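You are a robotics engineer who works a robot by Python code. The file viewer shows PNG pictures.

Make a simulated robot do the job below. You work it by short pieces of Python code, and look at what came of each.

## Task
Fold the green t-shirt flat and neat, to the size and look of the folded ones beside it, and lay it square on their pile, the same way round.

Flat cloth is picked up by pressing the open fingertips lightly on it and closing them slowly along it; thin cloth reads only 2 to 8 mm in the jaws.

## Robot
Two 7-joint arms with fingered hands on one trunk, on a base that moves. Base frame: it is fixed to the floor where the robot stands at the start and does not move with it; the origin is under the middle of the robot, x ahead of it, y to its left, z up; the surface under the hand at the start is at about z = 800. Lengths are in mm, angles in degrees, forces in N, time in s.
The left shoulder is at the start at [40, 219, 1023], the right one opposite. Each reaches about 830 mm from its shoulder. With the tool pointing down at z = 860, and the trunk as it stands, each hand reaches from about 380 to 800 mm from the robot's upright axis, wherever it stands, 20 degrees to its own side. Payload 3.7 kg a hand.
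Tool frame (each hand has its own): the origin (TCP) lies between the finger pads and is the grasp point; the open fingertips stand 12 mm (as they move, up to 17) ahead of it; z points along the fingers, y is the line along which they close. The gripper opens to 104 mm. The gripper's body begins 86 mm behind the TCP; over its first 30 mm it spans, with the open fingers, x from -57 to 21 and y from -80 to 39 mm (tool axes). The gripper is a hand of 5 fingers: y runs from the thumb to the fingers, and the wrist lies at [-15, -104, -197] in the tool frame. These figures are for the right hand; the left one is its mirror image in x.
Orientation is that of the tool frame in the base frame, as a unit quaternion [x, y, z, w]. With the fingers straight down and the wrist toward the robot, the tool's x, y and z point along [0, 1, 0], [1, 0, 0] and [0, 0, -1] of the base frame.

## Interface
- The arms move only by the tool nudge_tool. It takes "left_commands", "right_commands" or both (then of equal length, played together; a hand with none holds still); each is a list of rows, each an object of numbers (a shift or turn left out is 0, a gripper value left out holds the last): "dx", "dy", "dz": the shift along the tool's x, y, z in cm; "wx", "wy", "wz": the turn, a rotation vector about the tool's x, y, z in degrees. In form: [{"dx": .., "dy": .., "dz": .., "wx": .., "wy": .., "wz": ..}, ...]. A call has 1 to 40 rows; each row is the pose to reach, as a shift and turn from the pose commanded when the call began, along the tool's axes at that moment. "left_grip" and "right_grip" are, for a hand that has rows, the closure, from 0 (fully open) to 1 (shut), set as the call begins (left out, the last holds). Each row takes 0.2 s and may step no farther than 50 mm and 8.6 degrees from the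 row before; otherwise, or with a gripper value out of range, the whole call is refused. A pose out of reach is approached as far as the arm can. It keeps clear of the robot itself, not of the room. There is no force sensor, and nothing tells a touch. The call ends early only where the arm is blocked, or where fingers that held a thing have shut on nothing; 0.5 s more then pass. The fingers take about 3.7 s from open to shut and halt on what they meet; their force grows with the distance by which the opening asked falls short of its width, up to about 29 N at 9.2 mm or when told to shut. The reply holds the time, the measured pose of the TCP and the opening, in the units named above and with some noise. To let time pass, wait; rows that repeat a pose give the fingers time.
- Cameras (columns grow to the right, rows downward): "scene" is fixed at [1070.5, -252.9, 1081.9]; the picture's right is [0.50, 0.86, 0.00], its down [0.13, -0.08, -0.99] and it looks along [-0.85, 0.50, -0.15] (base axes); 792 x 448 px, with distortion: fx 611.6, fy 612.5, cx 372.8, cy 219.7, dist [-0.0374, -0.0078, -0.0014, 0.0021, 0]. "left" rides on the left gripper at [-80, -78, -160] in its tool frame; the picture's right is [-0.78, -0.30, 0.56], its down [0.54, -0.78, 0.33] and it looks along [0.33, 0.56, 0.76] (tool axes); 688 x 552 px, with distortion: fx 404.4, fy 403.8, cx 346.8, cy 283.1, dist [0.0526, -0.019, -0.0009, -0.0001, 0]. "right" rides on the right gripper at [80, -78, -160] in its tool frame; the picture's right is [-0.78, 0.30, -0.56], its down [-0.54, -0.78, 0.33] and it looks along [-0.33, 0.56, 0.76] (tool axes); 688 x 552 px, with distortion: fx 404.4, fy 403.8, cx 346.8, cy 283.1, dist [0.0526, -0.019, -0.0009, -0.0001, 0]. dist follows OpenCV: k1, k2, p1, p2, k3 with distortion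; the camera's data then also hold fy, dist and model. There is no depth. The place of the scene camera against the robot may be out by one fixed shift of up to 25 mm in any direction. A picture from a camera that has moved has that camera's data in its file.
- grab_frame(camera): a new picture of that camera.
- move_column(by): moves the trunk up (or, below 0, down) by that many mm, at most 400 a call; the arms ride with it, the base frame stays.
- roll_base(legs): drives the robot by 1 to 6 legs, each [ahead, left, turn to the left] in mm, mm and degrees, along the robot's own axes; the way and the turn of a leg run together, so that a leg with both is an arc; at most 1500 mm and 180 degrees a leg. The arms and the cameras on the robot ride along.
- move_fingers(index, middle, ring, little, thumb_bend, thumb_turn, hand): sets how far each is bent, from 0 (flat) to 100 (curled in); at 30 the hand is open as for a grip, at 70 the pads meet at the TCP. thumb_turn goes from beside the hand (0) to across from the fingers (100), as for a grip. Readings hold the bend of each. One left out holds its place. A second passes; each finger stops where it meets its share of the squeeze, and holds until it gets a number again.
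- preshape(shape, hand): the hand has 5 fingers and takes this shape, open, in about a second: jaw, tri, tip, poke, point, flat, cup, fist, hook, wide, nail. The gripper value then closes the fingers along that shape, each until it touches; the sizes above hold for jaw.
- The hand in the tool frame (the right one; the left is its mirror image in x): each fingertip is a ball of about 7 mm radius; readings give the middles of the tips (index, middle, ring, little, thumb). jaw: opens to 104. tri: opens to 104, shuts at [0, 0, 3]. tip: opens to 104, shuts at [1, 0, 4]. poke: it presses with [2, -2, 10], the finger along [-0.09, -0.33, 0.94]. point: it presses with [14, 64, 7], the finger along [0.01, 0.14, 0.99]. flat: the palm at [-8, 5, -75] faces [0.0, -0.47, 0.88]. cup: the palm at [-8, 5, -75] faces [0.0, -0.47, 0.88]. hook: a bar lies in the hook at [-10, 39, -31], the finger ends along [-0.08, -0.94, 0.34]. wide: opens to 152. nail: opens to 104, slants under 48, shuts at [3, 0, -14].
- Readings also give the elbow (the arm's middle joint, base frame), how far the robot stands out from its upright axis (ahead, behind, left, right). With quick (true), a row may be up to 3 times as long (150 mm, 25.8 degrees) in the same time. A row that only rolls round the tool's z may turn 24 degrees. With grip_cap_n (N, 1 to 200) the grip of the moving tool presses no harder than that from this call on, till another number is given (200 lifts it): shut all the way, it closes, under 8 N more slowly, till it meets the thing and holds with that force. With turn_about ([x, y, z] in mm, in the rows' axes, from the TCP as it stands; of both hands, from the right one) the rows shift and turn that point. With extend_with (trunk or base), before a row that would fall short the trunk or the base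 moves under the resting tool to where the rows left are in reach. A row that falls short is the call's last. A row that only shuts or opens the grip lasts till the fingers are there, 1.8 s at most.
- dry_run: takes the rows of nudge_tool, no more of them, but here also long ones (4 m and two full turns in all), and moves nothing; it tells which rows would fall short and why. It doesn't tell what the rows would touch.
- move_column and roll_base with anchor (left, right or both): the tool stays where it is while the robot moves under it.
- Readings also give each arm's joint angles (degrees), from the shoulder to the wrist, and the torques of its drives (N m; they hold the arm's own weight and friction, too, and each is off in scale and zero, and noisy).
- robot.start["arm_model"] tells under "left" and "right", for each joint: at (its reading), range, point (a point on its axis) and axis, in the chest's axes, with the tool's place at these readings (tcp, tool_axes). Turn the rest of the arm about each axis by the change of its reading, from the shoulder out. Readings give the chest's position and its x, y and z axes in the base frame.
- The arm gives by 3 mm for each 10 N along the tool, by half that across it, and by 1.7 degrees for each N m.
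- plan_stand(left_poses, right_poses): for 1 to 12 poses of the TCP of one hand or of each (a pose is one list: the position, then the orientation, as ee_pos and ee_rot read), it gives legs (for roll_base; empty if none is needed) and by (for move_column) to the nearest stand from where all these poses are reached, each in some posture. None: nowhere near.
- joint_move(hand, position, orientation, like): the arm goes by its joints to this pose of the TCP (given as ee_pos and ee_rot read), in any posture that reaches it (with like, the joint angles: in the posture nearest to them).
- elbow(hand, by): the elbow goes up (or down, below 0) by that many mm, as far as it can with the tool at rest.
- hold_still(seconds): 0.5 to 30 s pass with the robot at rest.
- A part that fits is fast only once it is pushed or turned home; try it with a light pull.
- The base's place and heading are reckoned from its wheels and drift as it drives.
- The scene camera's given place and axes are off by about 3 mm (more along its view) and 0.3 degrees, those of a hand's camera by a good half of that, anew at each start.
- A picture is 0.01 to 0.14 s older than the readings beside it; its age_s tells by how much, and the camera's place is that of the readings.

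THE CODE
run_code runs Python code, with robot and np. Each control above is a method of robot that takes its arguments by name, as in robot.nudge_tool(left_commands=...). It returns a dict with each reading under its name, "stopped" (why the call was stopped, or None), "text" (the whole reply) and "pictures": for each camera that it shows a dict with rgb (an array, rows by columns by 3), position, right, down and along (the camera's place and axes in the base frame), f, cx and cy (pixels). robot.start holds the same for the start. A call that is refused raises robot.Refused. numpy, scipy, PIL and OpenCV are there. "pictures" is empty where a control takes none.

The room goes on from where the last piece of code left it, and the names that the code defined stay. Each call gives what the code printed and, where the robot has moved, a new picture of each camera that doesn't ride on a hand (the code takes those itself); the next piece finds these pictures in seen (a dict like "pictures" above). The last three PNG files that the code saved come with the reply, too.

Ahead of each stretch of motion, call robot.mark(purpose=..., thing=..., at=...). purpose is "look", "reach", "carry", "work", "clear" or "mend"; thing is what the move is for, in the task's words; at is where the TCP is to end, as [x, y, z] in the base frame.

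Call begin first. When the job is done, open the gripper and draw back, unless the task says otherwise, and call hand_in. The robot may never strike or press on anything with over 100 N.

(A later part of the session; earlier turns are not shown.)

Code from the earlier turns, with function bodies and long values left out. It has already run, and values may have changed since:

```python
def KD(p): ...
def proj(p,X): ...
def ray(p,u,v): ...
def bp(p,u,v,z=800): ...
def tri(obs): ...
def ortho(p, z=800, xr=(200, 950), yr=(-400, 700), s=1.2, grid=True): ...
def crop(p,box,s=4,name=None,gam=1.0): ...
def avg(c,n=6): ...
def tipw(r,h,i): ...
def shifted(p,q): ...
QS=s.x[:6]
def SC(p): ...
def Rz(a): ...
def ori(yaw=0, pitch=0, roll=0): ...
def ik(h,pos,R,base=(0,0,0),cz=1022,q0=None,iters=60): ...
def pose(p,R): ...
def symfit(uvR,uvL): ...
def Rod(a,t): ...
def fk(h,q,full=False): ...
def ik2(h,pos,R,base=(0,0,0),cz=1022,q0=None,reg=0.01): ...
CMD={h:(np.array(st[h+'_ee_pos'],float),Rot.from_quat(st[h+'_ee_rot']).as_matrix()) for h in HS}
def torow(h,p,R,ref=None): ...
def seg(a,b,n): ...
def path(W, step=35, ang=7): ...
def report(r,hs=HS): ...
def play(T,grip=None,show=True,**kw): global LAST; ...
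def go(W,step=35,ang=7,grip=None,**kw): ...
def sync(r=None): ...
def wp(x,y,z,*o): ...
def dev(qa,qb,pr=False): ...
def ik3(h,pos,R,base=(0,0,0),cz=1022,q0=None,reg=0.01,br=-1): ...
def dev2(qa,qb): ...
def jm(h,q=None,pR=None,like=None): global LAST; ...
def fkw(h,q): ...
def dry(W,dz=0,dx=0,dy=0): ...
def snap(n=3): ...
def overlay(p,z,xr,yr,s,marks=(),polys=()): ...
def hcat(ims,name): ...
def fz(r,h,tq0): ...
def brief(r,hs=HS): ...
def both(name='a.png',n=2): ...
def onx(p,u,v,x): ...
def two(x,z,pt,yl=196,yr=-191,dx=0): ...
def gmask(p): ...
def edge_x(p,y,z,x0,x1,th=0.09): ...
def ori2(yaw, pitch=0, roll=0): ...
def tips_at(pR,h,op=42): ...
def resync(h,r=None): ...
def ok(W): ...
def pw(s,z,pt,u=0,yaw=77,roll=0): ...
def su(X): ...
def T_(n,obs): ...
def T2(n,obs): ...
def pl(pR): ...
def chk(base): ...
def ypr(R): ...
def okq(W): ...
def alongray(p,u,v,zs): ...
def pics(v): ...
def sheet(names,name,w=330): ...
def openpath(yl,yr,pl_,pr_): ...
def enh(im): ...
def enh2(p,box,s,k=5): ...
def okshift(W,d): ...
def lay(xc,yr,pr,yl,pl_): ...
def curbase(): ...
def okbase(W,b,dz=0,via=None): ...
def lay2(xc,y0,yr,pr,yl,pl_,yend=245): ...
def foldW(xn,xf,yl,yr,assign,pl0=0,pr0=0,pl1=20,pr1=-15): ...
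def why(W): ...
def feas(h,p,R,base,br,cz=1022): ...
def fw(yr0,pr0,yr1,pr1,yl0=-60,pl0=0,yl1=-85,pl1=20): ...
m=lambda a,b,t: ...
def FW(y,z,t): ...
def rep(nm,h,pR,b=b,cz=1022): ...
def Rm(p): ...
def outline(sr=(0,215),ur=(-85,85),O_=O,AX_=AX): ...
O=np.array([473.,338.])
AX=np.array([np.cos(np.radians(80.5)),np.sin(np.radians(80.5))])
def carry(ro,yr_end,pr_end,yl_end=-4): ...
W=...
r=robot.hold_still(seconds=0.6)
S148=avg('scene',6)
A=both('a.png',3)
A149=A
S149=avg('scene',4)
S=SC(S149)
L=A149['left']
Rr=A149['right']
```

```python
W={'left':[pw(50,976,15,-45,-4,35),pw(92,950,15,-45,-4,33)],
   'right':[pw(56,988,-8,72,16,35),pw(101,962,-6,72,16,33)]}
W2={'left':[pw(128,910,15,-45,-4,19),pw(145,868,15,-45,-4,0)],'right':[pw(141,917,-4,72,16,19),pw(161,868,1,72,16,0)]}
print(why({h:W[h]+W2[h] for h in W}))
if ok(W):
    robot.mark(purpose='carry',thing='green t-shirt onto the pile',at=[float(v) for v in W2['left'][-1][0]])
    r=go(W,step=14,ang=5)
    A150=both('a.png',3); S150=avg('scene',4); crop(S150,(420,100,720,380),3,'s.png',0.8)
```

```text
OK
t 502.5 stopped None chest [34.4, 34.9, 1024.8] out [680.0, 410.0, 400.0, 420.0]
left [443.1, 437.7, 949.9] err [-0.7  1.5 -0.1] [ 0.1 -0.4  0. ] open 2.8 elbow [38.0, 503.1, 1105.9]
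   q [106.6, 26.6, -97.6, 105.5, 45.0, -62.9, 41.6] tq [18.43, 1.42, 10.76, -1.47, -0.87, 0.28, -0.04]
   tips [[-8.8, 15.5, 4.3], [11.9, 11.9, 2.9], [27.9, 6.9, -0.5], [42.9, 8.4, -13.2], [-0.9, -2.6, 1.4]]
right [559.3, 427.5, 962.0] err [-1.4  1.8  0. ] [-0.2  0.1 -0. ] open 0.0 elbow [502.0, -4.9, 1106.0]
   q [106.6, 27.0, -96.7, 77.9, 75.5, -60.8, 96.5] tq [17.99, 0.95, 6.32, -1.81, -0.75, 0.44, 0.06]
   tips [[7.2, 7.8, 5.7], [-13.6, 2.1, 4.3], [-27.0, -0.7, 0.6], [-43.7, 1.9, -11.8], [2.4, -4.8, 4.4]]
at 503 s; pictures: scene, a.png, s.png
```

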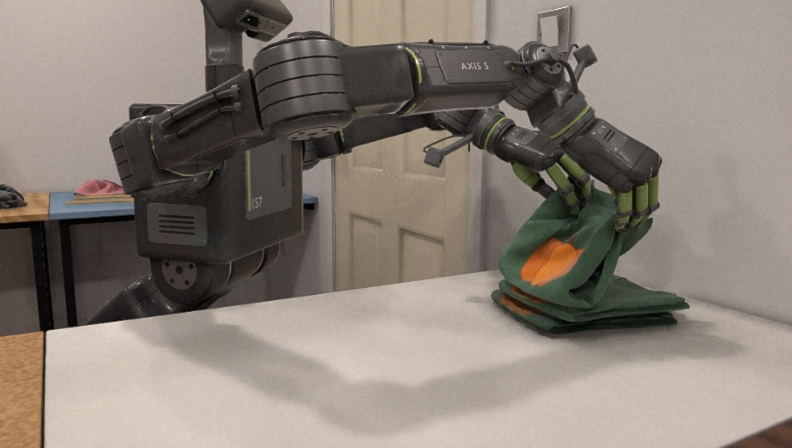

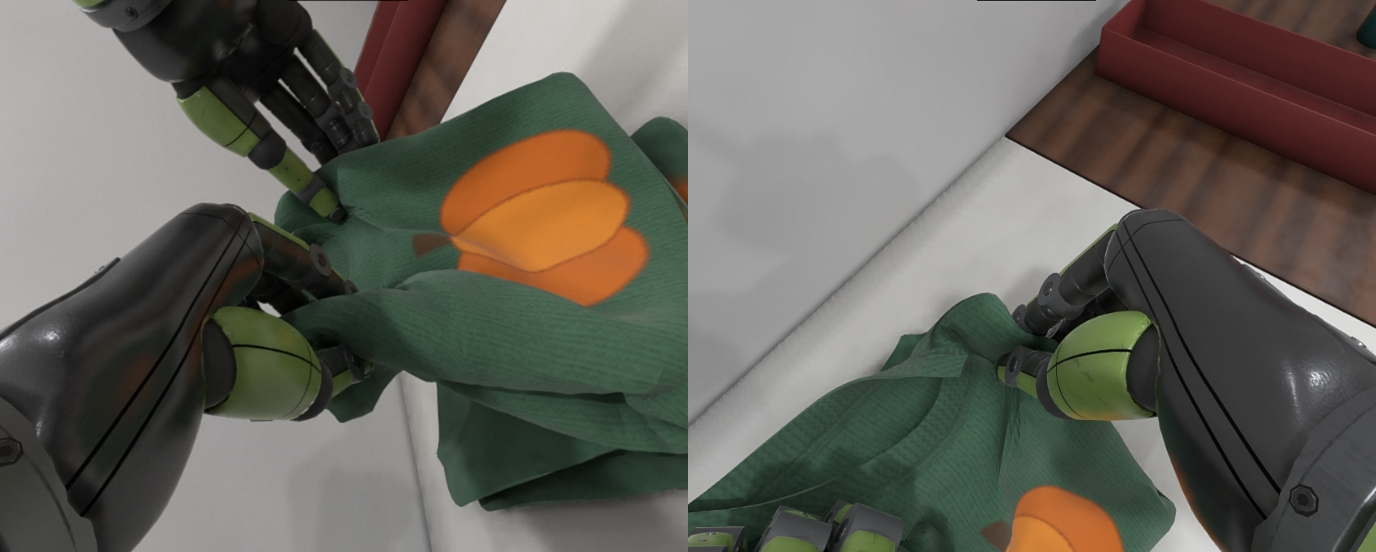

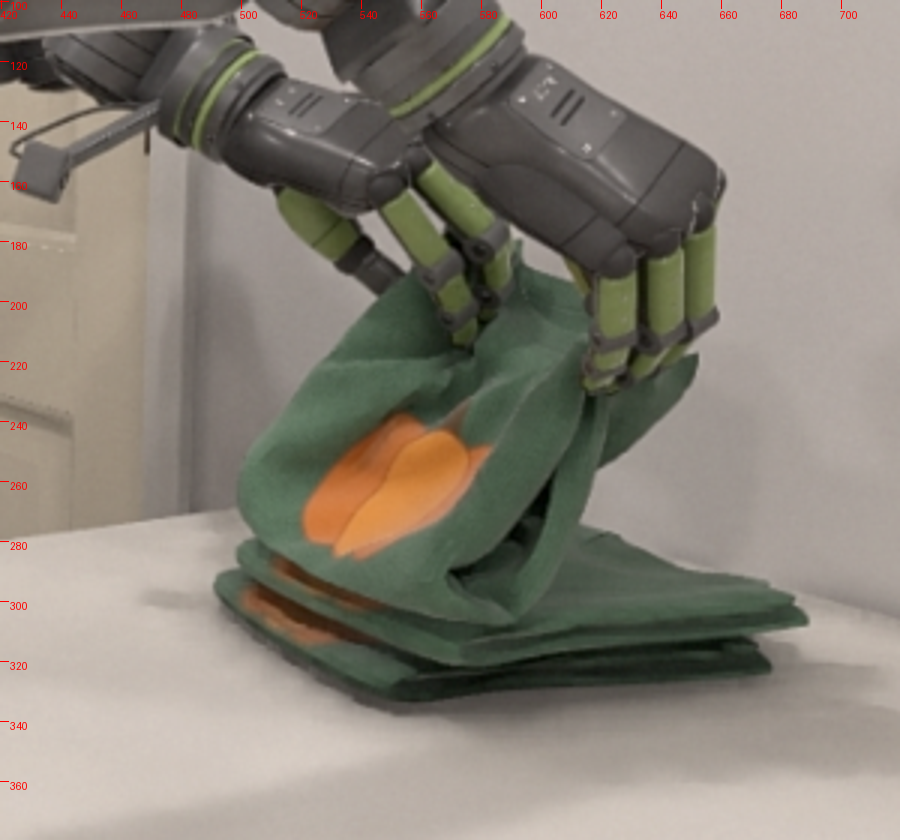

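```python
S=SC(S150); L=A150['left']; Rr=A150['right']
X,res=tri([(L,566,74),(Rr,486,520)]); print(X.round(),su(X),res,proj(S,X))
X,res=tri([(L,566,74),(Rr,486,520),(S,569,290)]); print(X.round(),su(X),res)
for nm,(u,v,z) in {'far bottom':(590,308,838),'near':(500,262,865),'near2':(500,262,858)}.items():
    X=bp(S,u,v,z); print(nm,X.round(),su(X))
# near corner along scene ray for u=-90
def atu(p,uu,vv,u0):
    d=ray(p,uu,vv); U=np.array([AX[1],-AX[0],0]); t=(u0-(p['position'][:2]-O)@U[:2])/(d@U); return p['position']+t*d
for nm,(u,v,u0) in {'near':(499,262,-92),'far bottom':(590,308,85),'far top':(569,290,85),'pile far':(574,318,85),'pile near':(499,285,-80),'hem far':(652,220,75),'low far':(547,329,70),'low near':(491,297,-98)}.items():
    print(nm,su(atu(S,u,v,u0)))
```

```text
[551. 317. 870.] [ -8.  81. 870.] [array([-0.1,  0.3]), array([0.2, 0.1])] [560.69390218 286.87590036]
[556. 319. 867.] [ -5.  85. 867.] [array([-2. ,  2.5]), array([-1. , -9.4]), array([-4.7, -0.2])]
far bottom [562. 361. 838.] [ 37.  84. 838.]
near [399. 352. 865.] [  2. -75. 865.]
near2 [377. 372. 858.] [  18. -100.  858.]
near [ 11. -92. 860.]
far bottom [ 36.  85. 838.]
far top [  2.  85. 866.]
pile far [ 12.  85. 828.]
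pile near [  5. -80. 828.]
hem far [137.  75. 945.]
low far [-17.  70. 812.]
low near [  3. -98. 804.]
at 503 s; pictures: none, as the robot has not moved
```

```python
W={'left':[pw(118,925,15,-45,-4,29),pw(138,895,15,-45,-4,20)],
   'right':[pw(129,935,-5,72,16,29),pw(152,900,-3,72,16,20)]}
W2={'left':[pw(148,862,15,-45,-4,0)],'right':[pw(164,862,1,72,16,0)]}
print(why({h:W[h]+W2[h] for h in W}))
if ok(W):
    r=go(W,step=14,ang=5)
    A151=both('a.png',3); S151=avg('scene',4); crop(S151,(450,130,750,380),3,'s.png',0.8)
```

```text
OK
t 504.6 stopped None chest [34.1, 36.1, 1024.6] out [730.0, 410.0, 440.0, 330.0]
left [450.6, 484.5, 894.4] err [-0.8  3.  -0.6] [-0.1 -0.3  0. ] open 2.8 elbow [13.0, 521.1, 1065.9]
   q [98.9, 32.6, -97.2, 95.8, 54.9, -45.5, 30.8] tq [19.65, 1.03, 11.58, -0.84, -0.7, 0.47, 0.01]
   tips [[-8.8, 15.5, 4.3], [11.9, 11.9, 2.9], [27.9, 6.9, -0.5], [42.9, 8.4, -13.2], [-0.9, -2.6, 1.4]]
right [567.0, 478.0, 899.6] err [-2.1  2.  -0.4] [ 0.  -0.1  0.2] open 0.0 elbow [464.9, 79.1, 1083.9]
   q [101.4, 10.6, -100.0, 56.8, 73.8, -63.6, 85.9] tq [19.33, 0.71, 5.53, -1.84, -0.8, 0.37, 0.03]
   tips [[7.2, 7.8, 5.7], [-13.6, 2.1, 4.3], [-27.0, -0.7, 0.6], [-43.7, 1.9, -11.8], [2.4, -4.8, 4.4]]
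at 505 s; pictures: scene, a.png, s.png
```

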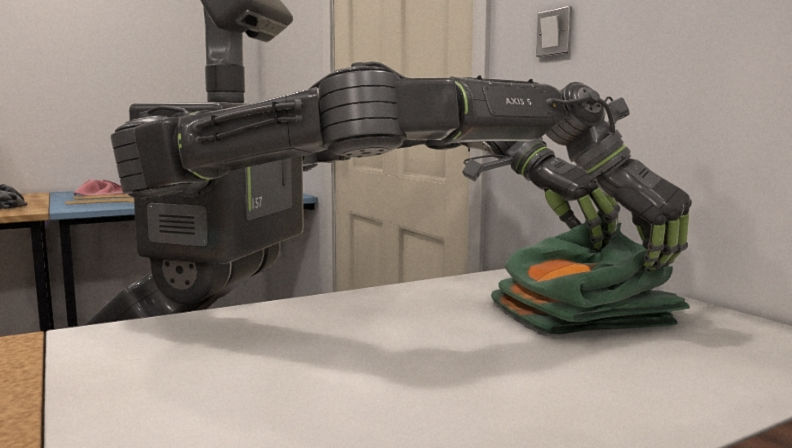

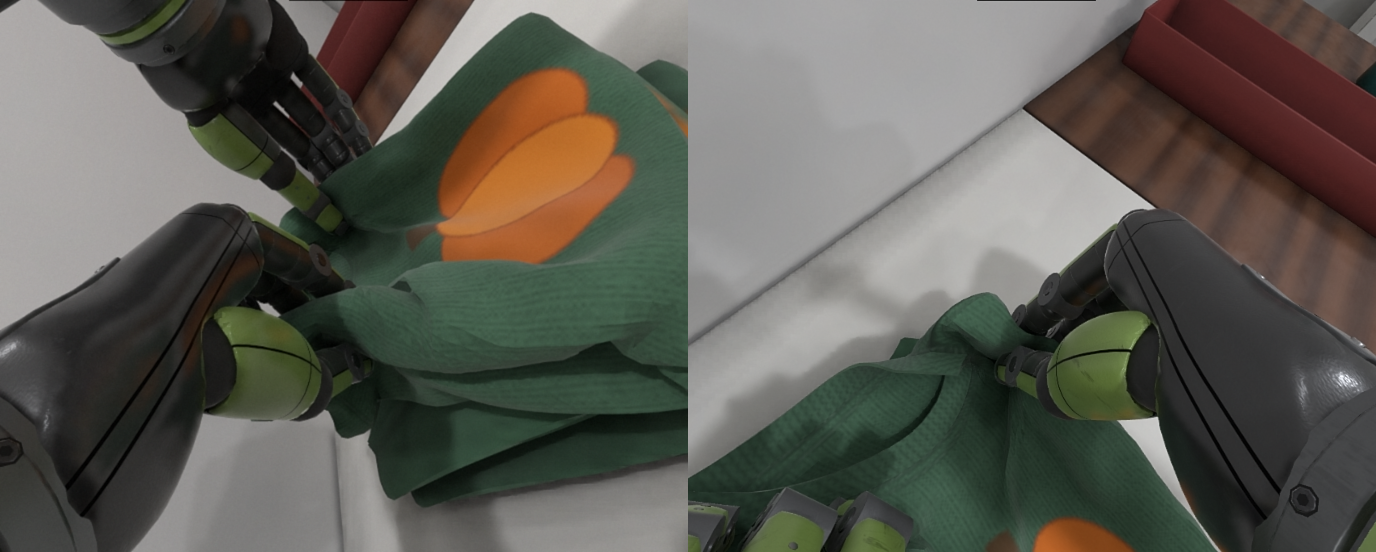

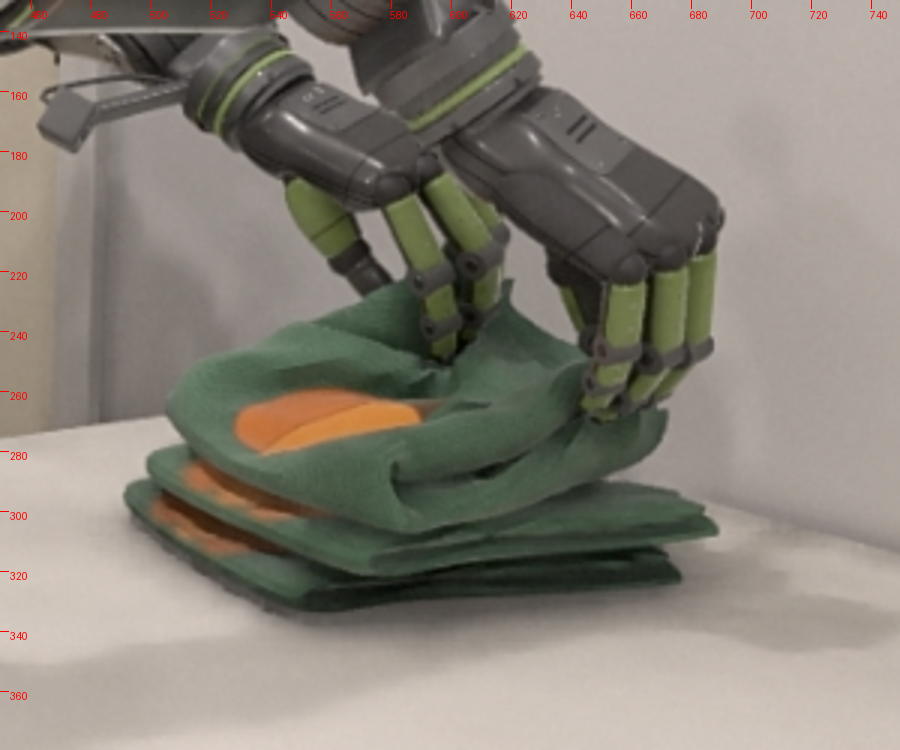

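```python
W={'left':[pw(144,872,15,-45,-4,8),pw(145,854,15,-45,-4,0)],'right':[pw(159,874,0,72,16,8),pw(161,855,3,72,16,0)]}
print(why(W))
if ok(W):
    r=go(W,step=12,ang=5)
    A152=both('a.png',3); S152=avg('scene',4); crop(S152,(450,150,750,380),3,'s.png',0.8)
    print({k:v for k,v in r.items() if 'bend' in k or 'finger' in k})
```

```text
OK
t 506.2 stopped None chest [31.2, 34.7, 1024.5] out [740.0, 420.0, 450.0, 280.0]
left [450.7, 491.4, 859.2] err [-1.8  3.   5.2] [-0.1 -0.7  0.1] open 2.8 elbow [6.1, 526.0, 1034.2]
   q [92.3, 34.3, -94.3, 82.7, 89.5, -34.7, 3.5] tq [14.17, 0.32, 7.32, 0.25, 0.07, -0.04, -0.07]
   tips [[-8.8, 15.5, 4.3], [11.9, 11.9, 2.9], [27.9, 6.9, -0.5], [42.9, 8.4, -13.2], [-0.9, -2.6, 1.4]]
right [568.0, 486.7, 864.0] err [-2.6  1.8  9. ] [ 0.2 -0.3  0.1] open 0.0 elbow [398.9, 152.0, 1056.0]
   q [96.5, -7.1, -101.4, 32.7, 65.8, -73.4, 71.6] tq [9.67, 1.31, 1.12, -1.29, 0.15, -0.58, -0.22]
   tips [[7.2, 7.8, 5.7], [-13.6, 2.1, 4.3], [-27.0, -0.7, 0.6], [-43.7, 1.9, -11.8], [2.4, -4.8, 4.4]]
{'left_bend': [64.0, 67.0, 70.0, 70.0, 70.0, 100.0], 'left_fingertips': [[-8.8, 15.5, 4.3], [11.9, 11.9, 2.9], [27.9, 6.9, -0.5], [42.9, 8.4, -13.2], [-0.9, -2.6, 1.4]], 'right_bend': [64.0, 71.0, 72.0, 72.0, 70.0, 100.0], 'right_fingertips': [[7.2, 7.8, 5.7], [-13.6, 2.1, 4.3], [-27.0, -0.7, 0.6], [-43.7, 1.9, -11.8], [2.4, -4.8, 4.4]]}
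at 506 s; pictures: scene, a.png, s.png
```

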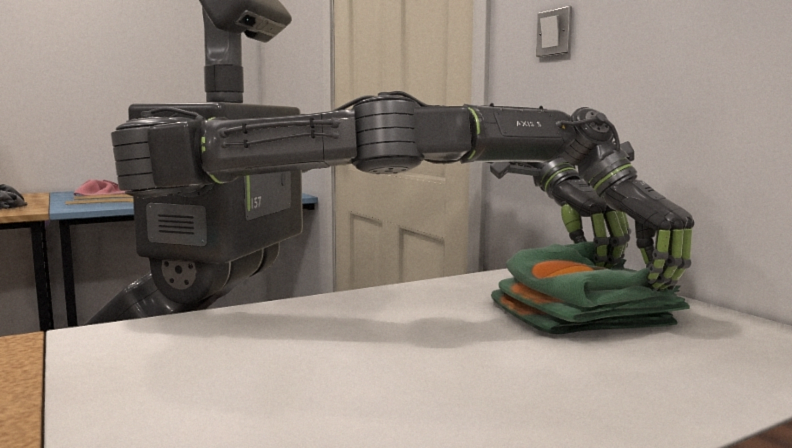

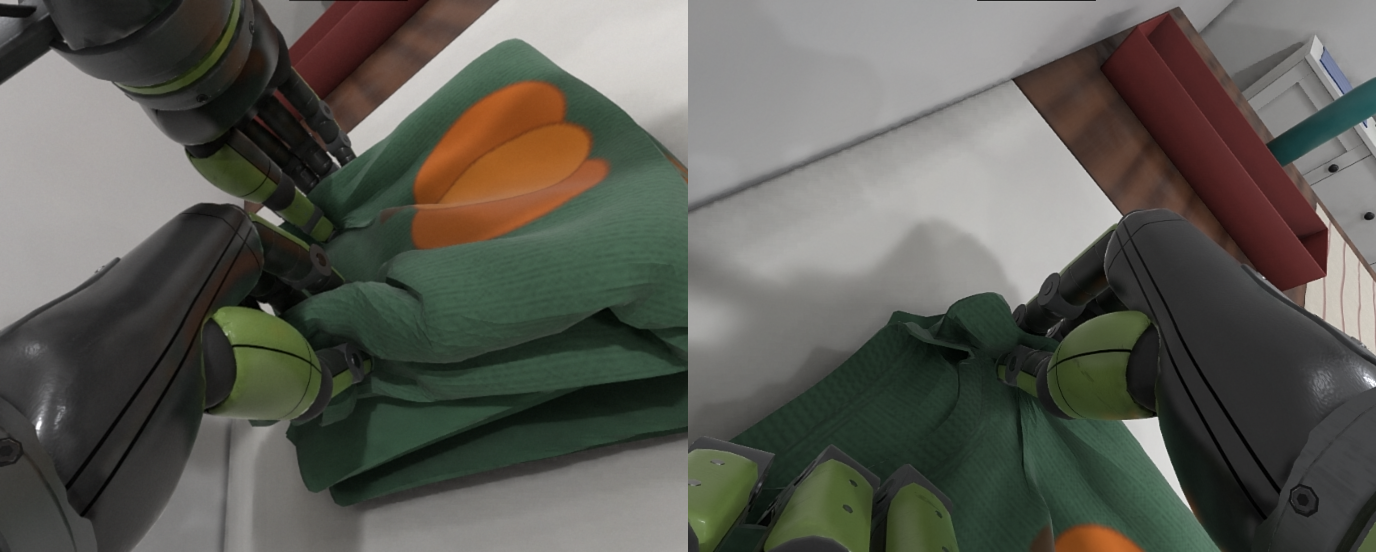

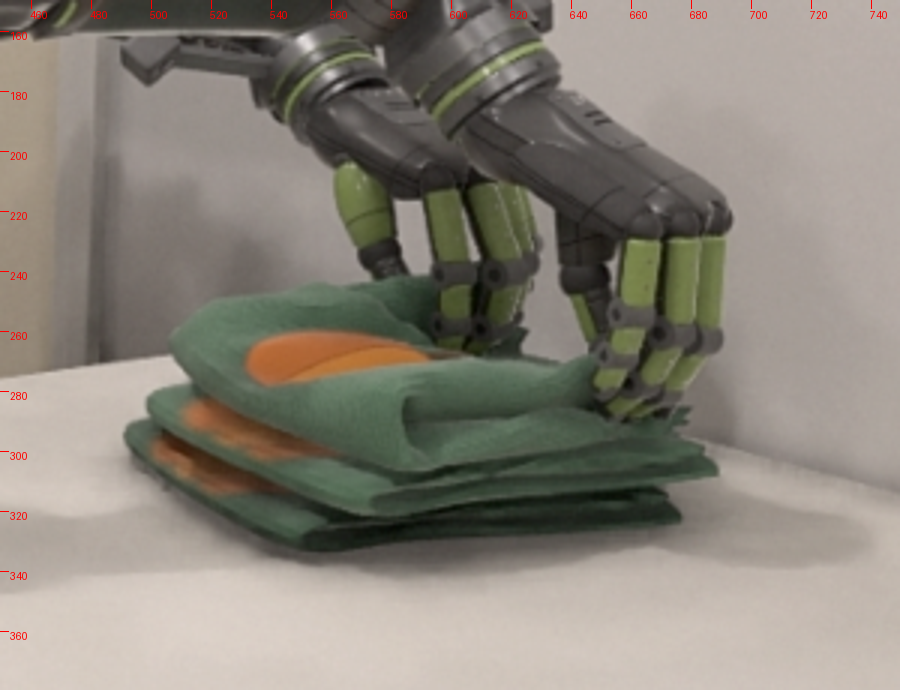

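```python
W={'left':[pw(145,863,15,-48,-4,0),pw(145,870,14,-66,-4,0)],'right':[pw(161,867,4,74,16,0),pw(161,873,9,89,16,0)]}
print(why(W))
W3={'left':[pw(140,930,14,-72,-4,0)],'right':[pw(150,935,9,92,16,0)]}
print(why({h:W[h]+W3[h] for h in W}))
T={h:seg(CMD[h],W[h][0],1)+seg(W[h][0],W[h][1],6) for h in W}
if ok(W):
    robot.mark(purpose='clear',thing='green t-shirt on the pile',at=[float(v) for v in W3['left'][-1][0]])
    r=play(T,grip=0.62)
    A153=both('a.png',3); S153=avg('scene',4); crop(S153,(450,150,750,380),3,'s.png',0.8)
```

```text
OK
OK
t 508.8 stopped None chest [33.7, 36.0, 1023.8] out [760.0, 410.0, 460.0, 280.0]
left [431.8, 493.2, 869.3] err [-0.   1.3 -0.7] [-0.1 -0.2 -0.1] open 40.0 elbow [-11.0, 530.2, 1042.0]
   q [94.1, 37.4, -93.9, 86.7, 89.7, -37.7, 4.4] tq [19.33, 0.73, 11.39, -0.51, -0.15, 0.81, -0.05]
   tips [[-6.5, 26.5, 4.1], [11.5, 26.6, 4.3], [26.5, 26.2, 0.2], [42.4, 28.9, -12.2], [0.3, -28.1, 3.3]]
right [585.8, 483.6, 873.1] err [-1.6  1.5  0.1] [ 0.   0.2 -0. ] open 38.7 elbow [415.9, 139.0, 1051.0]
   q [95.2, -3.4, -96.1, 39.6, 54.3, -75.0, 75.3] tq [19.58, 1.62, 3.4, -1.32, -1.05, -0.08, 0.08]
   tips [[6.7, 27.7, 3.9], [-11.5, 27.1, 4.4], [-28.3, 26.5, 0.0], [-42.9, 29.0, -11.9], [0.4, -27.1, 2.4]]
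at 509 s; pictures: scene, a.png, s.png
```

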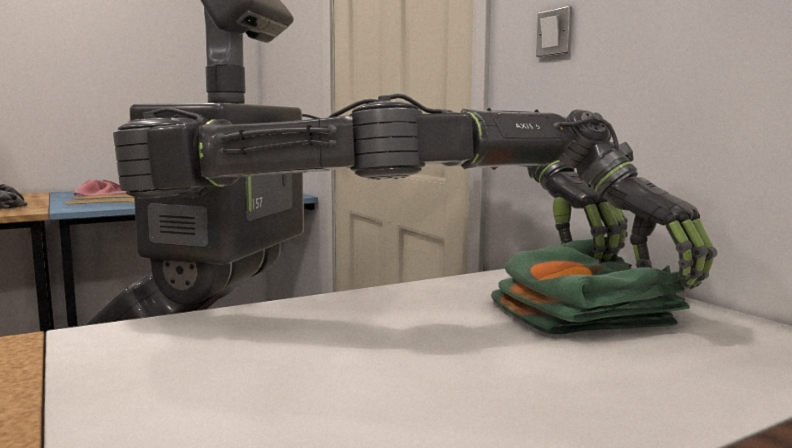

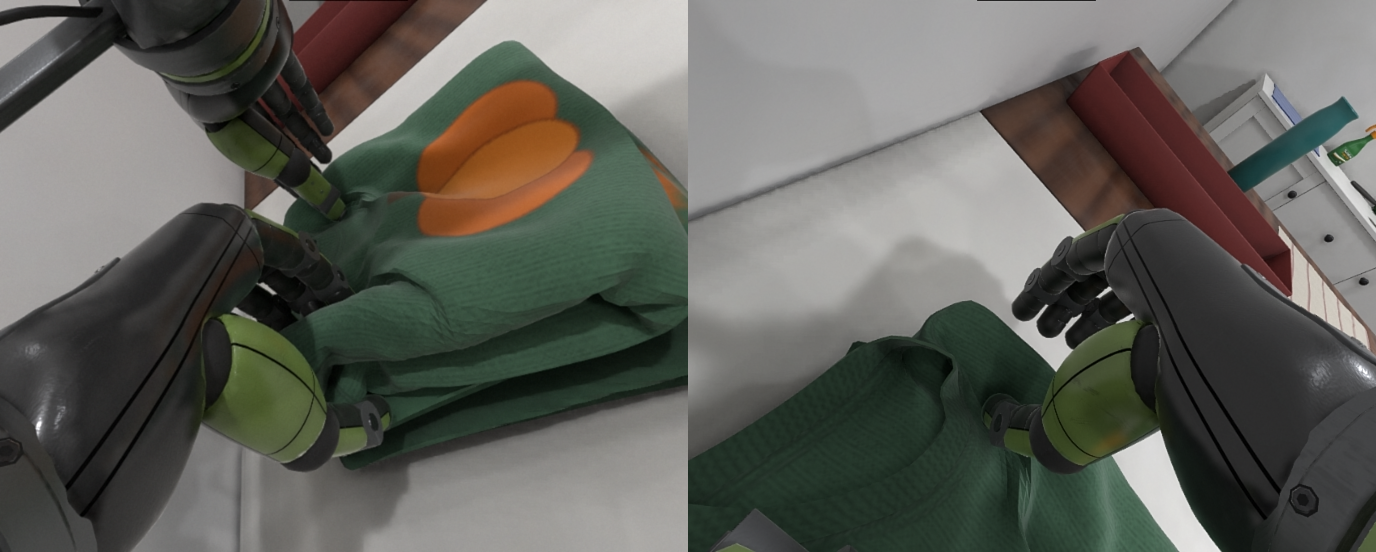

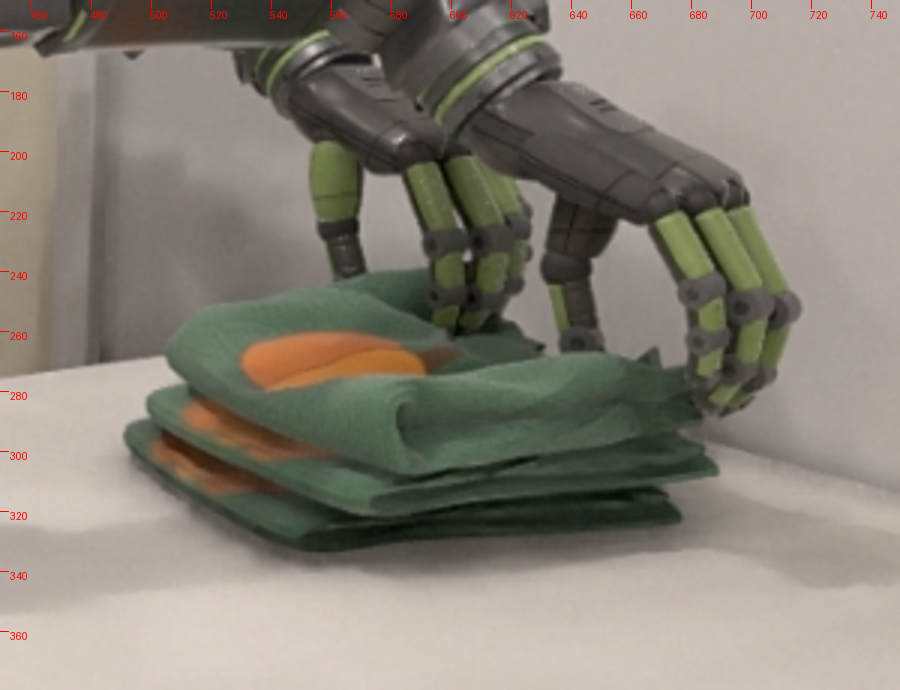

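```python
L=A153['left']; Rr=A153['right']
crop(L,(260,170,688,490),3,'a.png',0.7)
crop(Rr,(0,270,480,552),2.6,'b.png',0.7)
for nm,(u,v,z) in {'top near edge a':(330,362,872),'top near edge b':(450,358,870),'top near edge c':(600,297,875),'low near edge a':(390,392,850),'low near edge b':(500,385,848),'low near c':(660,332,848),'pile edge a':(390,432,835),'pile edge b':(560,365,835)}.items():
    print(nm,su(bp(L,u,v,z)))
print(tips_at(CMD['left'],'left',40)); print([su(t) for t in tips_at(CMD['left'],'left',40)]); print([su(t) for t in tips_at(CMD['right'],'right',40)])
```

```text
top near edge a [160. -63. 872.]
top near edge b [102. -87. 870.]
top near edge c [ 47. -92. 875.]
low near edge a [142. -78. 850.]
low near edge b [ 93. -94. 848.]
low near c [ 37. -96. 848.]
pile edge a [154. -89. 835.]
pile edge b [ 70. -88. 835.]
[[458.8 484.  872.7]
 [460.  501.  872.7]
 [461.2 516.9 876.6]
 [461.3 533.  889. ]
 [406.1 493.7 860.5]]
[array([142., -38., 873.]), array([159., -40., 873.]), array([174., -41., 877.]), array([190., -44., 889.]), array([143., -92., 860.])]
[array([178., 111., 873.]), array([163., 119., 873.]), array([149., 126., 877.]), array([134., 133., 890.]), array([150.,  65., 866.])]
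at 509 s; pictures: a.png, b.png
```

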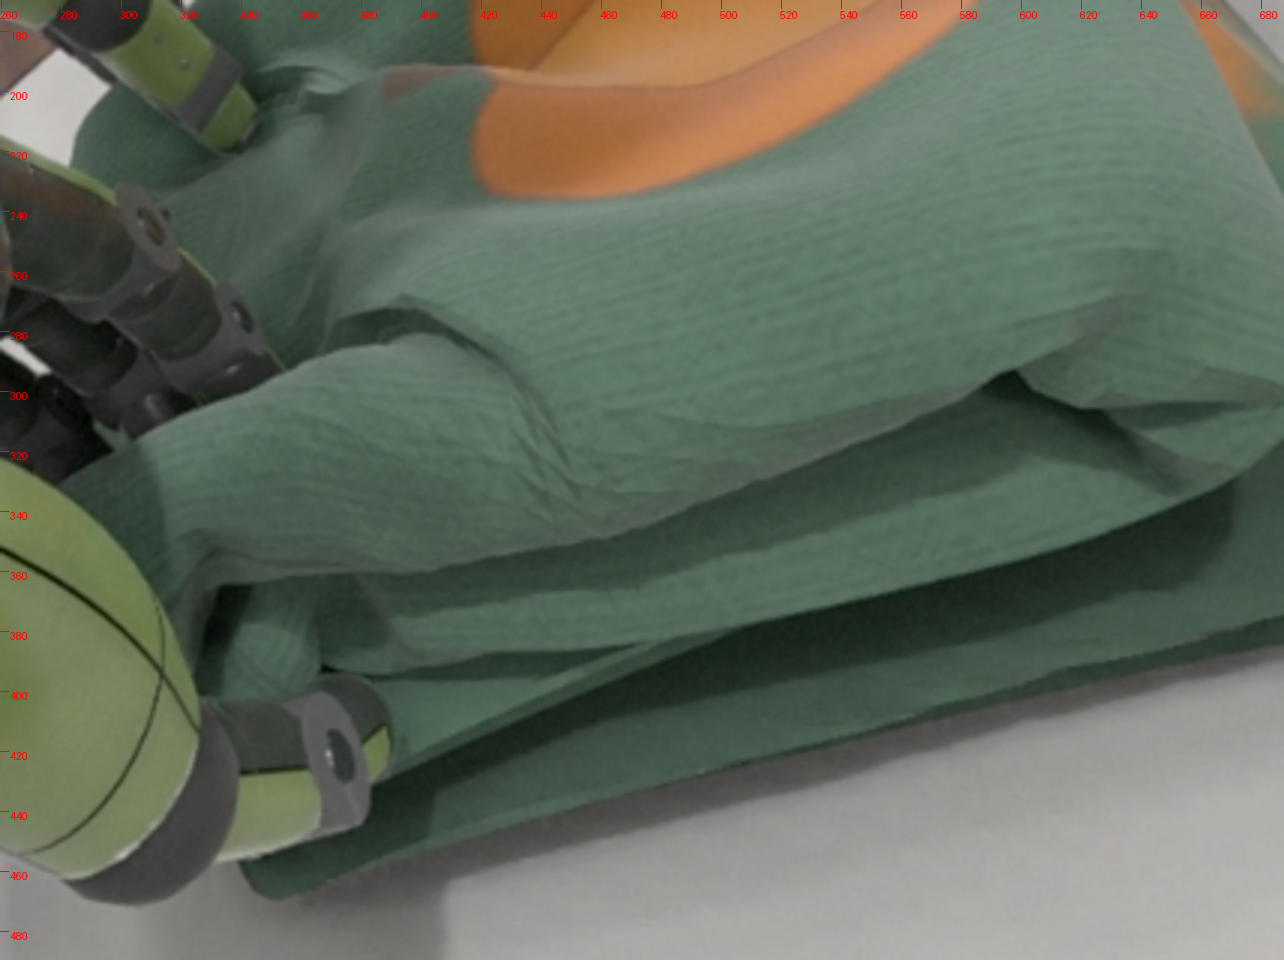

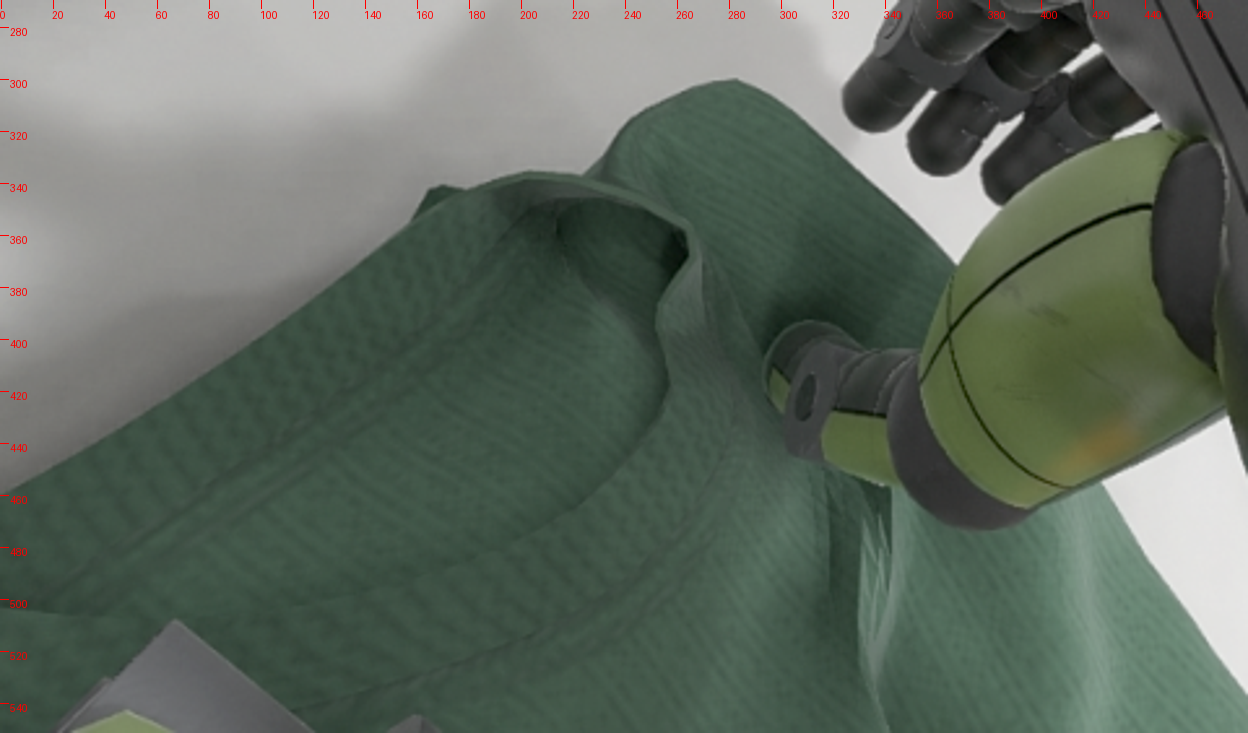

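```python
for nm,(u,v,z) in {'far shoulder':(282,301,866),'far edge':(365,370,868),'far edge2':(470,550,870),'collar far':(205,337,875),'collar back mid':(0,460,862),'hem':(167,342,850)}.items():
    print(nm,su(bp(Rr,u,v,z)))
W={'left':[pw(145,868,10,-72,-4,0),pw(145,866,6,-93,-4,0)],'right':[pw(161,871,9,89,16,0),pw(161,871,9,89,16,0)]}
print(why(W)); print([su(t) for t in tips_at(W['left'][-1],'left',40)])
if ok(W):
    robot.mark(purpose='work',thing='green t-shirt: smooth the near shoulder flat',at=[float(v) for v in W['left'][-1][0]])
    r=go(W,step=7,ang=3)
    A154=both('a.png',3); S154=avg('scene',4); crop(S154,(450,150,750,380),3,'s.png',0.8)
```

```text
far shoulder [200.  87. 866.]
far edge [147. 100. 868.]
far edge2 [ 55.  82. 870.]
collar far [205.  39. 875.]
collar back mid [209. -23. 862.]
hem [214.  39. 850.]
OK
[array([142., -65., 865.]), array([159., -67., 865.]), array([175., -68., 869.]), array([191., -68., 881.]), array([ 142., -120.,  860.])]
t 510.7 stopped None chest [33.5, 35.9, 1023.9] out [760.0, 410.0, 470.0, 280.0]
left [404.8, 498.5, 865.6] err [-0.4  2.1 -0.4] [-0.1 -0.5  0. ] open 40.8 elbow [-15.1, 530.1, 1056.1]
   q [97.4, 37.9, -96.1, 86.6, 94.0, -45.3, 2.6] tq [18.19, 0.51, 11.02, -0.87, -0.11, 0.52, -0.05]
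   tips [[-6.5, 26.5, 4.1], [11.0, 28.1, 4.5], [26.5, 26.2, 0.2], [42.4, 28.9, -12.2], [0.3, -28.1, 3.3]]
right [585.7, 482.9, 870.7] err [-1.7  0.8 -0.3] [ 0.   0.2 -0. ] open 37.8 elbow [416.2, 139.0, 1050.1]
   q [95.0, -3.2, -96.1, 39.9, 54.1, -74.9, 75.5] tq [18.73, 0.66, 3.27, -1.58, -0.84, -0.15, -0.05]
   tips [[6.7, 27.7, 3.9], [-11.5, 27.1, 4.4], [-28.3, 26.5, 0.0], [-42.9, 29.0, -11.9], [-0.1, -27.8, 3.4]]
at 512 s; pictures: scene, a.png, s.png
```

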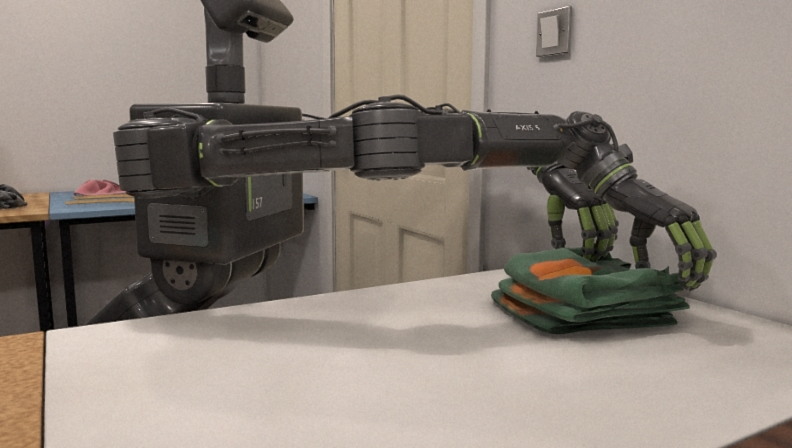

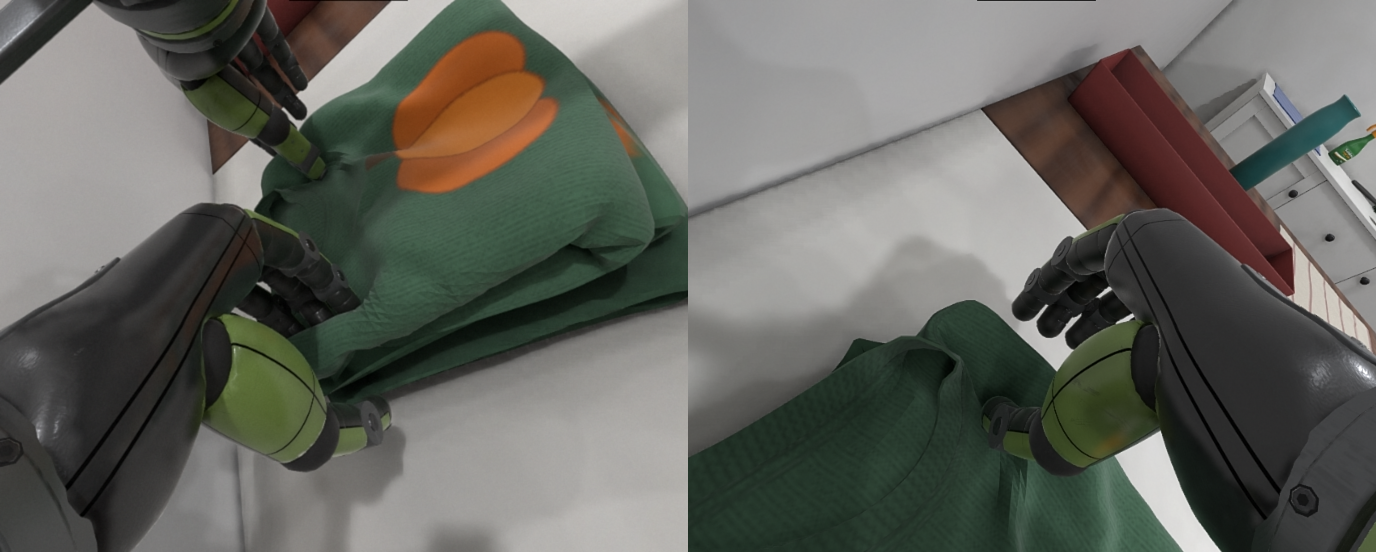

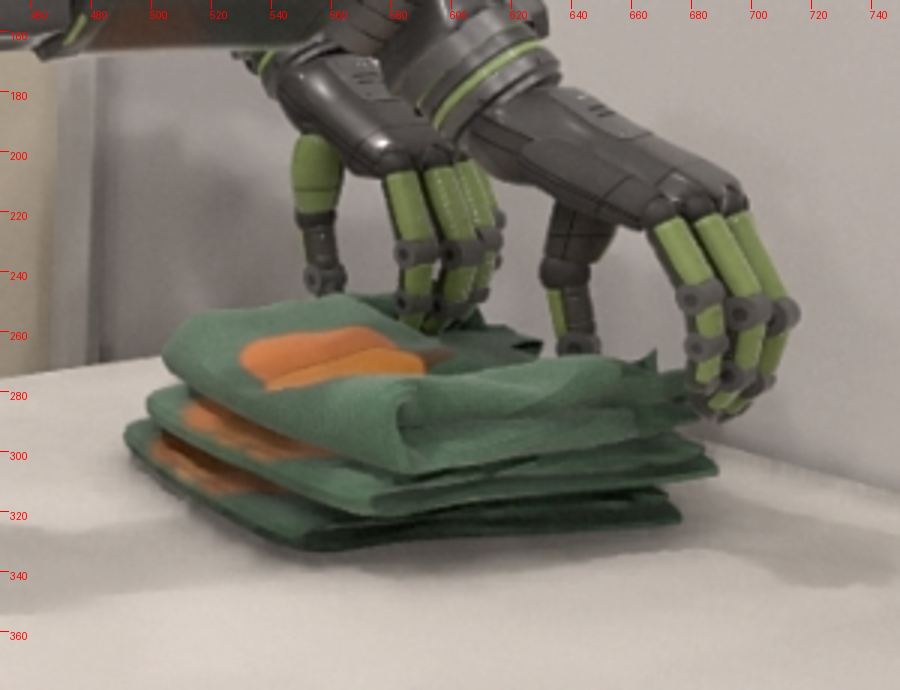

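```python
L=A154['left']; Rr=A154['right']
crop(L,(240,130,688,440),2.9,'a.png',0.7)
for nm,(u,v,z) in {'top near edge a':(335,375,868),'top near edge b':(450,312,868),'top near edge c':(573,243,875),'low near edge a':(400,360,850),'low near edge b':(500,315,848),'low near c':(625,265,848),'pile edge a':(390,390,835)}.items():
    print(nm,su(bp(L,u,v,z)))
```

```text
top near edge a [158. -98. 868.]
top near edge b [ 96. -94. 868.]
top near edge c [ 45. -95. 875.]
low near edge a [131. -96. 850.]
low near edge b [ 81. -95. 848.]
low near c [ 32. -97. 848.]
pile edge a [ 148. -101.  835.]
at 512 s; pictures: a.png
```

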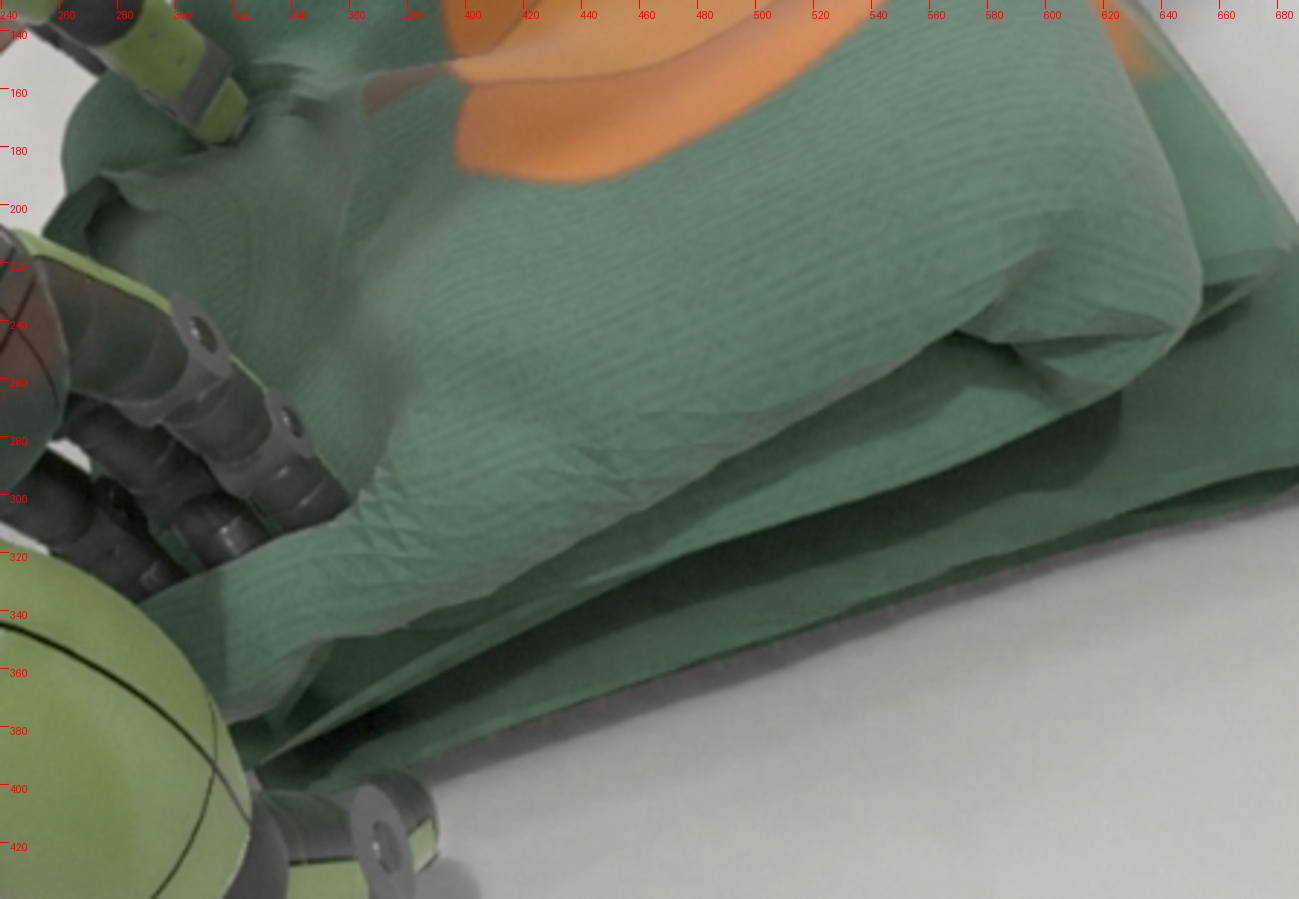

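```python
W={'left':[pw(145,900,6,-95,-4,0),pw(110,960,6,-110,-6,0)],'right':[pw(159,905,9,90,16,0),pw(110,975,6,110,18,0)]}
print(why(W))
if ok(W):
    robot.mark(purpose='reach',thing='green t-shirt: its thick front fold, to pat it flat',at=[float(v) for v in pw(20,860,24,-10)[0]])
    r=go(W,step=[18,25],ang=5)
    A155=both('a.png',3); S155=avg('scene',6); crop(S155,(470,220,720,350),4,'s.png',0.8)
```

```text
OK
t 513.4 stopped None chest [33.7, 35.7, 1024.1] out [740.0, 410.0, 470.0, 310.0]
left [381.6, 466.7, 959.7] err [-1.1  2.1 -0.3] [-0.1 -0.2 -0. ] open 40.3 elbow [-30.0, 525.9, 1098.9]
   q [106.9, 39.6, -91.8, 91.9, 99.4, -55.3, 5.6] tq [17.45, -0.17, 11.22, -1.39, -0.1, 0.67, -0.09]
   tips [[-6.5, 26.5, 4.1], [10.7, 26.6, 3.5], [26.5, 26.2, 0.2], [42.4, 28.9, -12.2], [0.3, -28.1, 3.3]]
right [597.7, 429.5, 974.8] err [-1.9  1.2 -0.2] [0.  0.1 0. ] open 36.9 elbow [451.9, 88.0, 1103.0]
   q [104.2, 7.9, -88.8, 52.2, 59.3, -84.8, 67.8] tq [18.73, 1.06, 4.18, -1.32, -0.82, 0.21, -0.01]
   tips [[6.7, 27.7, 3.9], [-11.5, 27.1, 4.4], [-28.3, 26.5, 0.0], [-42.9, 29.0, -11.9], [0.1, -26.8, 3.1]]
at 513 s; pictures: scene, a.png, s.png
```

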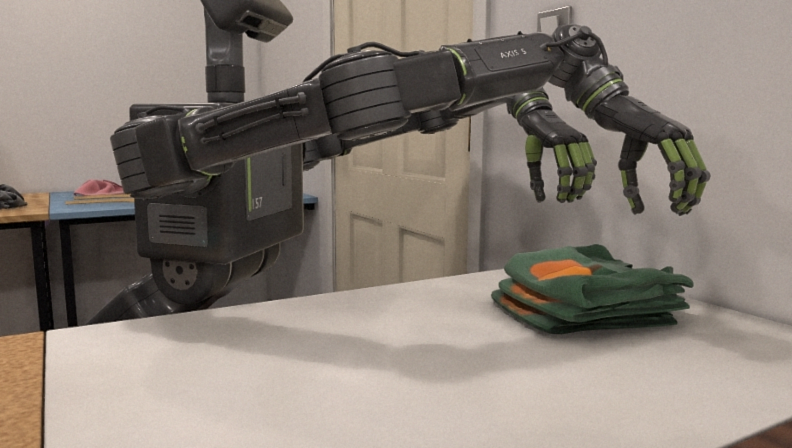

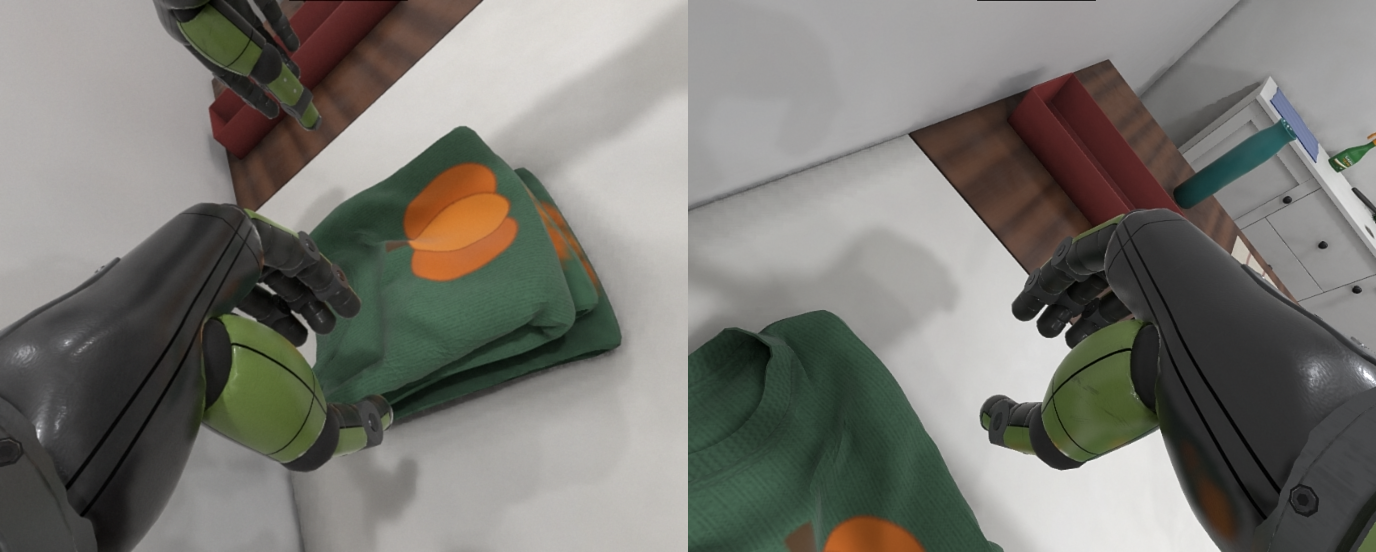

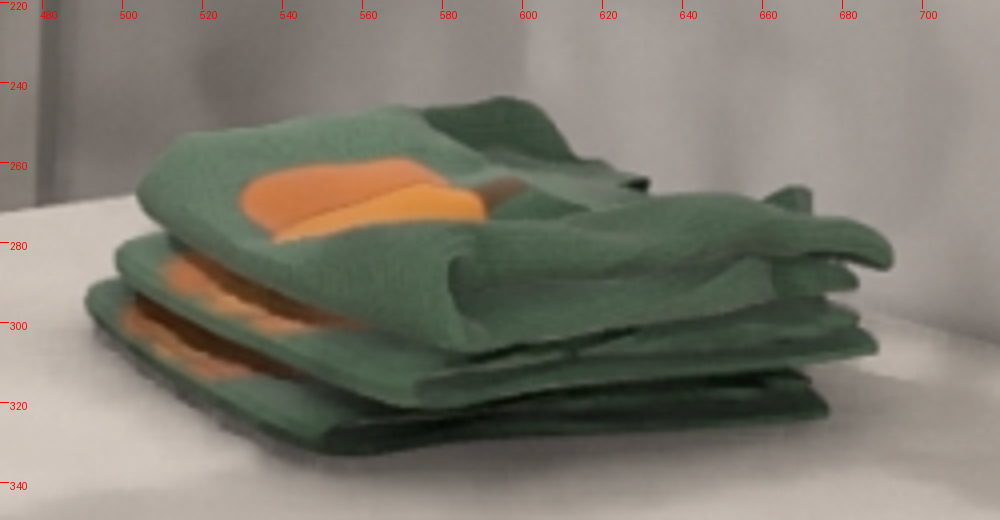

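```python
L=A155['left']; Rr=A155['right']; S=SC(S155)
for nm,obs in {'stem':[(L,387,247),(Rr,105,530),(S,598,266)],'farfold':[(L,461,128),(S,582,284)],'nearfold':[(L,574,312),(S,505,268)],'far shoulder':[(Rr,138,312),(S,692,285)]}.items():
    X,res=tri(obs); print(nm,su(X),res)
for pt in [20,24,28]:
  for s,z in [(8,850),(8,782),(85,782),(150,782)]:
    print(pt,s,z,why({'left':[pw(60,900,pt,-40,-9.5),pw(s,z,pt,-5,-9.5)]}))
```

```text
stem [107.  16. 873.] [array([2.6, 2.1]), array([ 3. , -0.2]), array([ 1.4, -1.1])]
farfold [ 16.  90. 873.] [array([-1.7, -0.2]), array([-1.1,  0.5])]
nearfold [ 19. -88. 851.] [array([-0.8, -0.1]), array([-0.3,  0.1])]
far shoulder [200.  92. 854.] [array([ 0.2, -0.5]), array([-0.3,  0.1])]
20 8 850 OK
20 8 782 OK
20 85 782 OK
20 150 782 OK
24 8 850 OK
24 8 782 OK
24 85 782 OK
24 150 782 OK
28 8 850 OK
28 8 782 OK
28 85 782 OK
28 150 782 OK
at 513 s; pictures: scene
```

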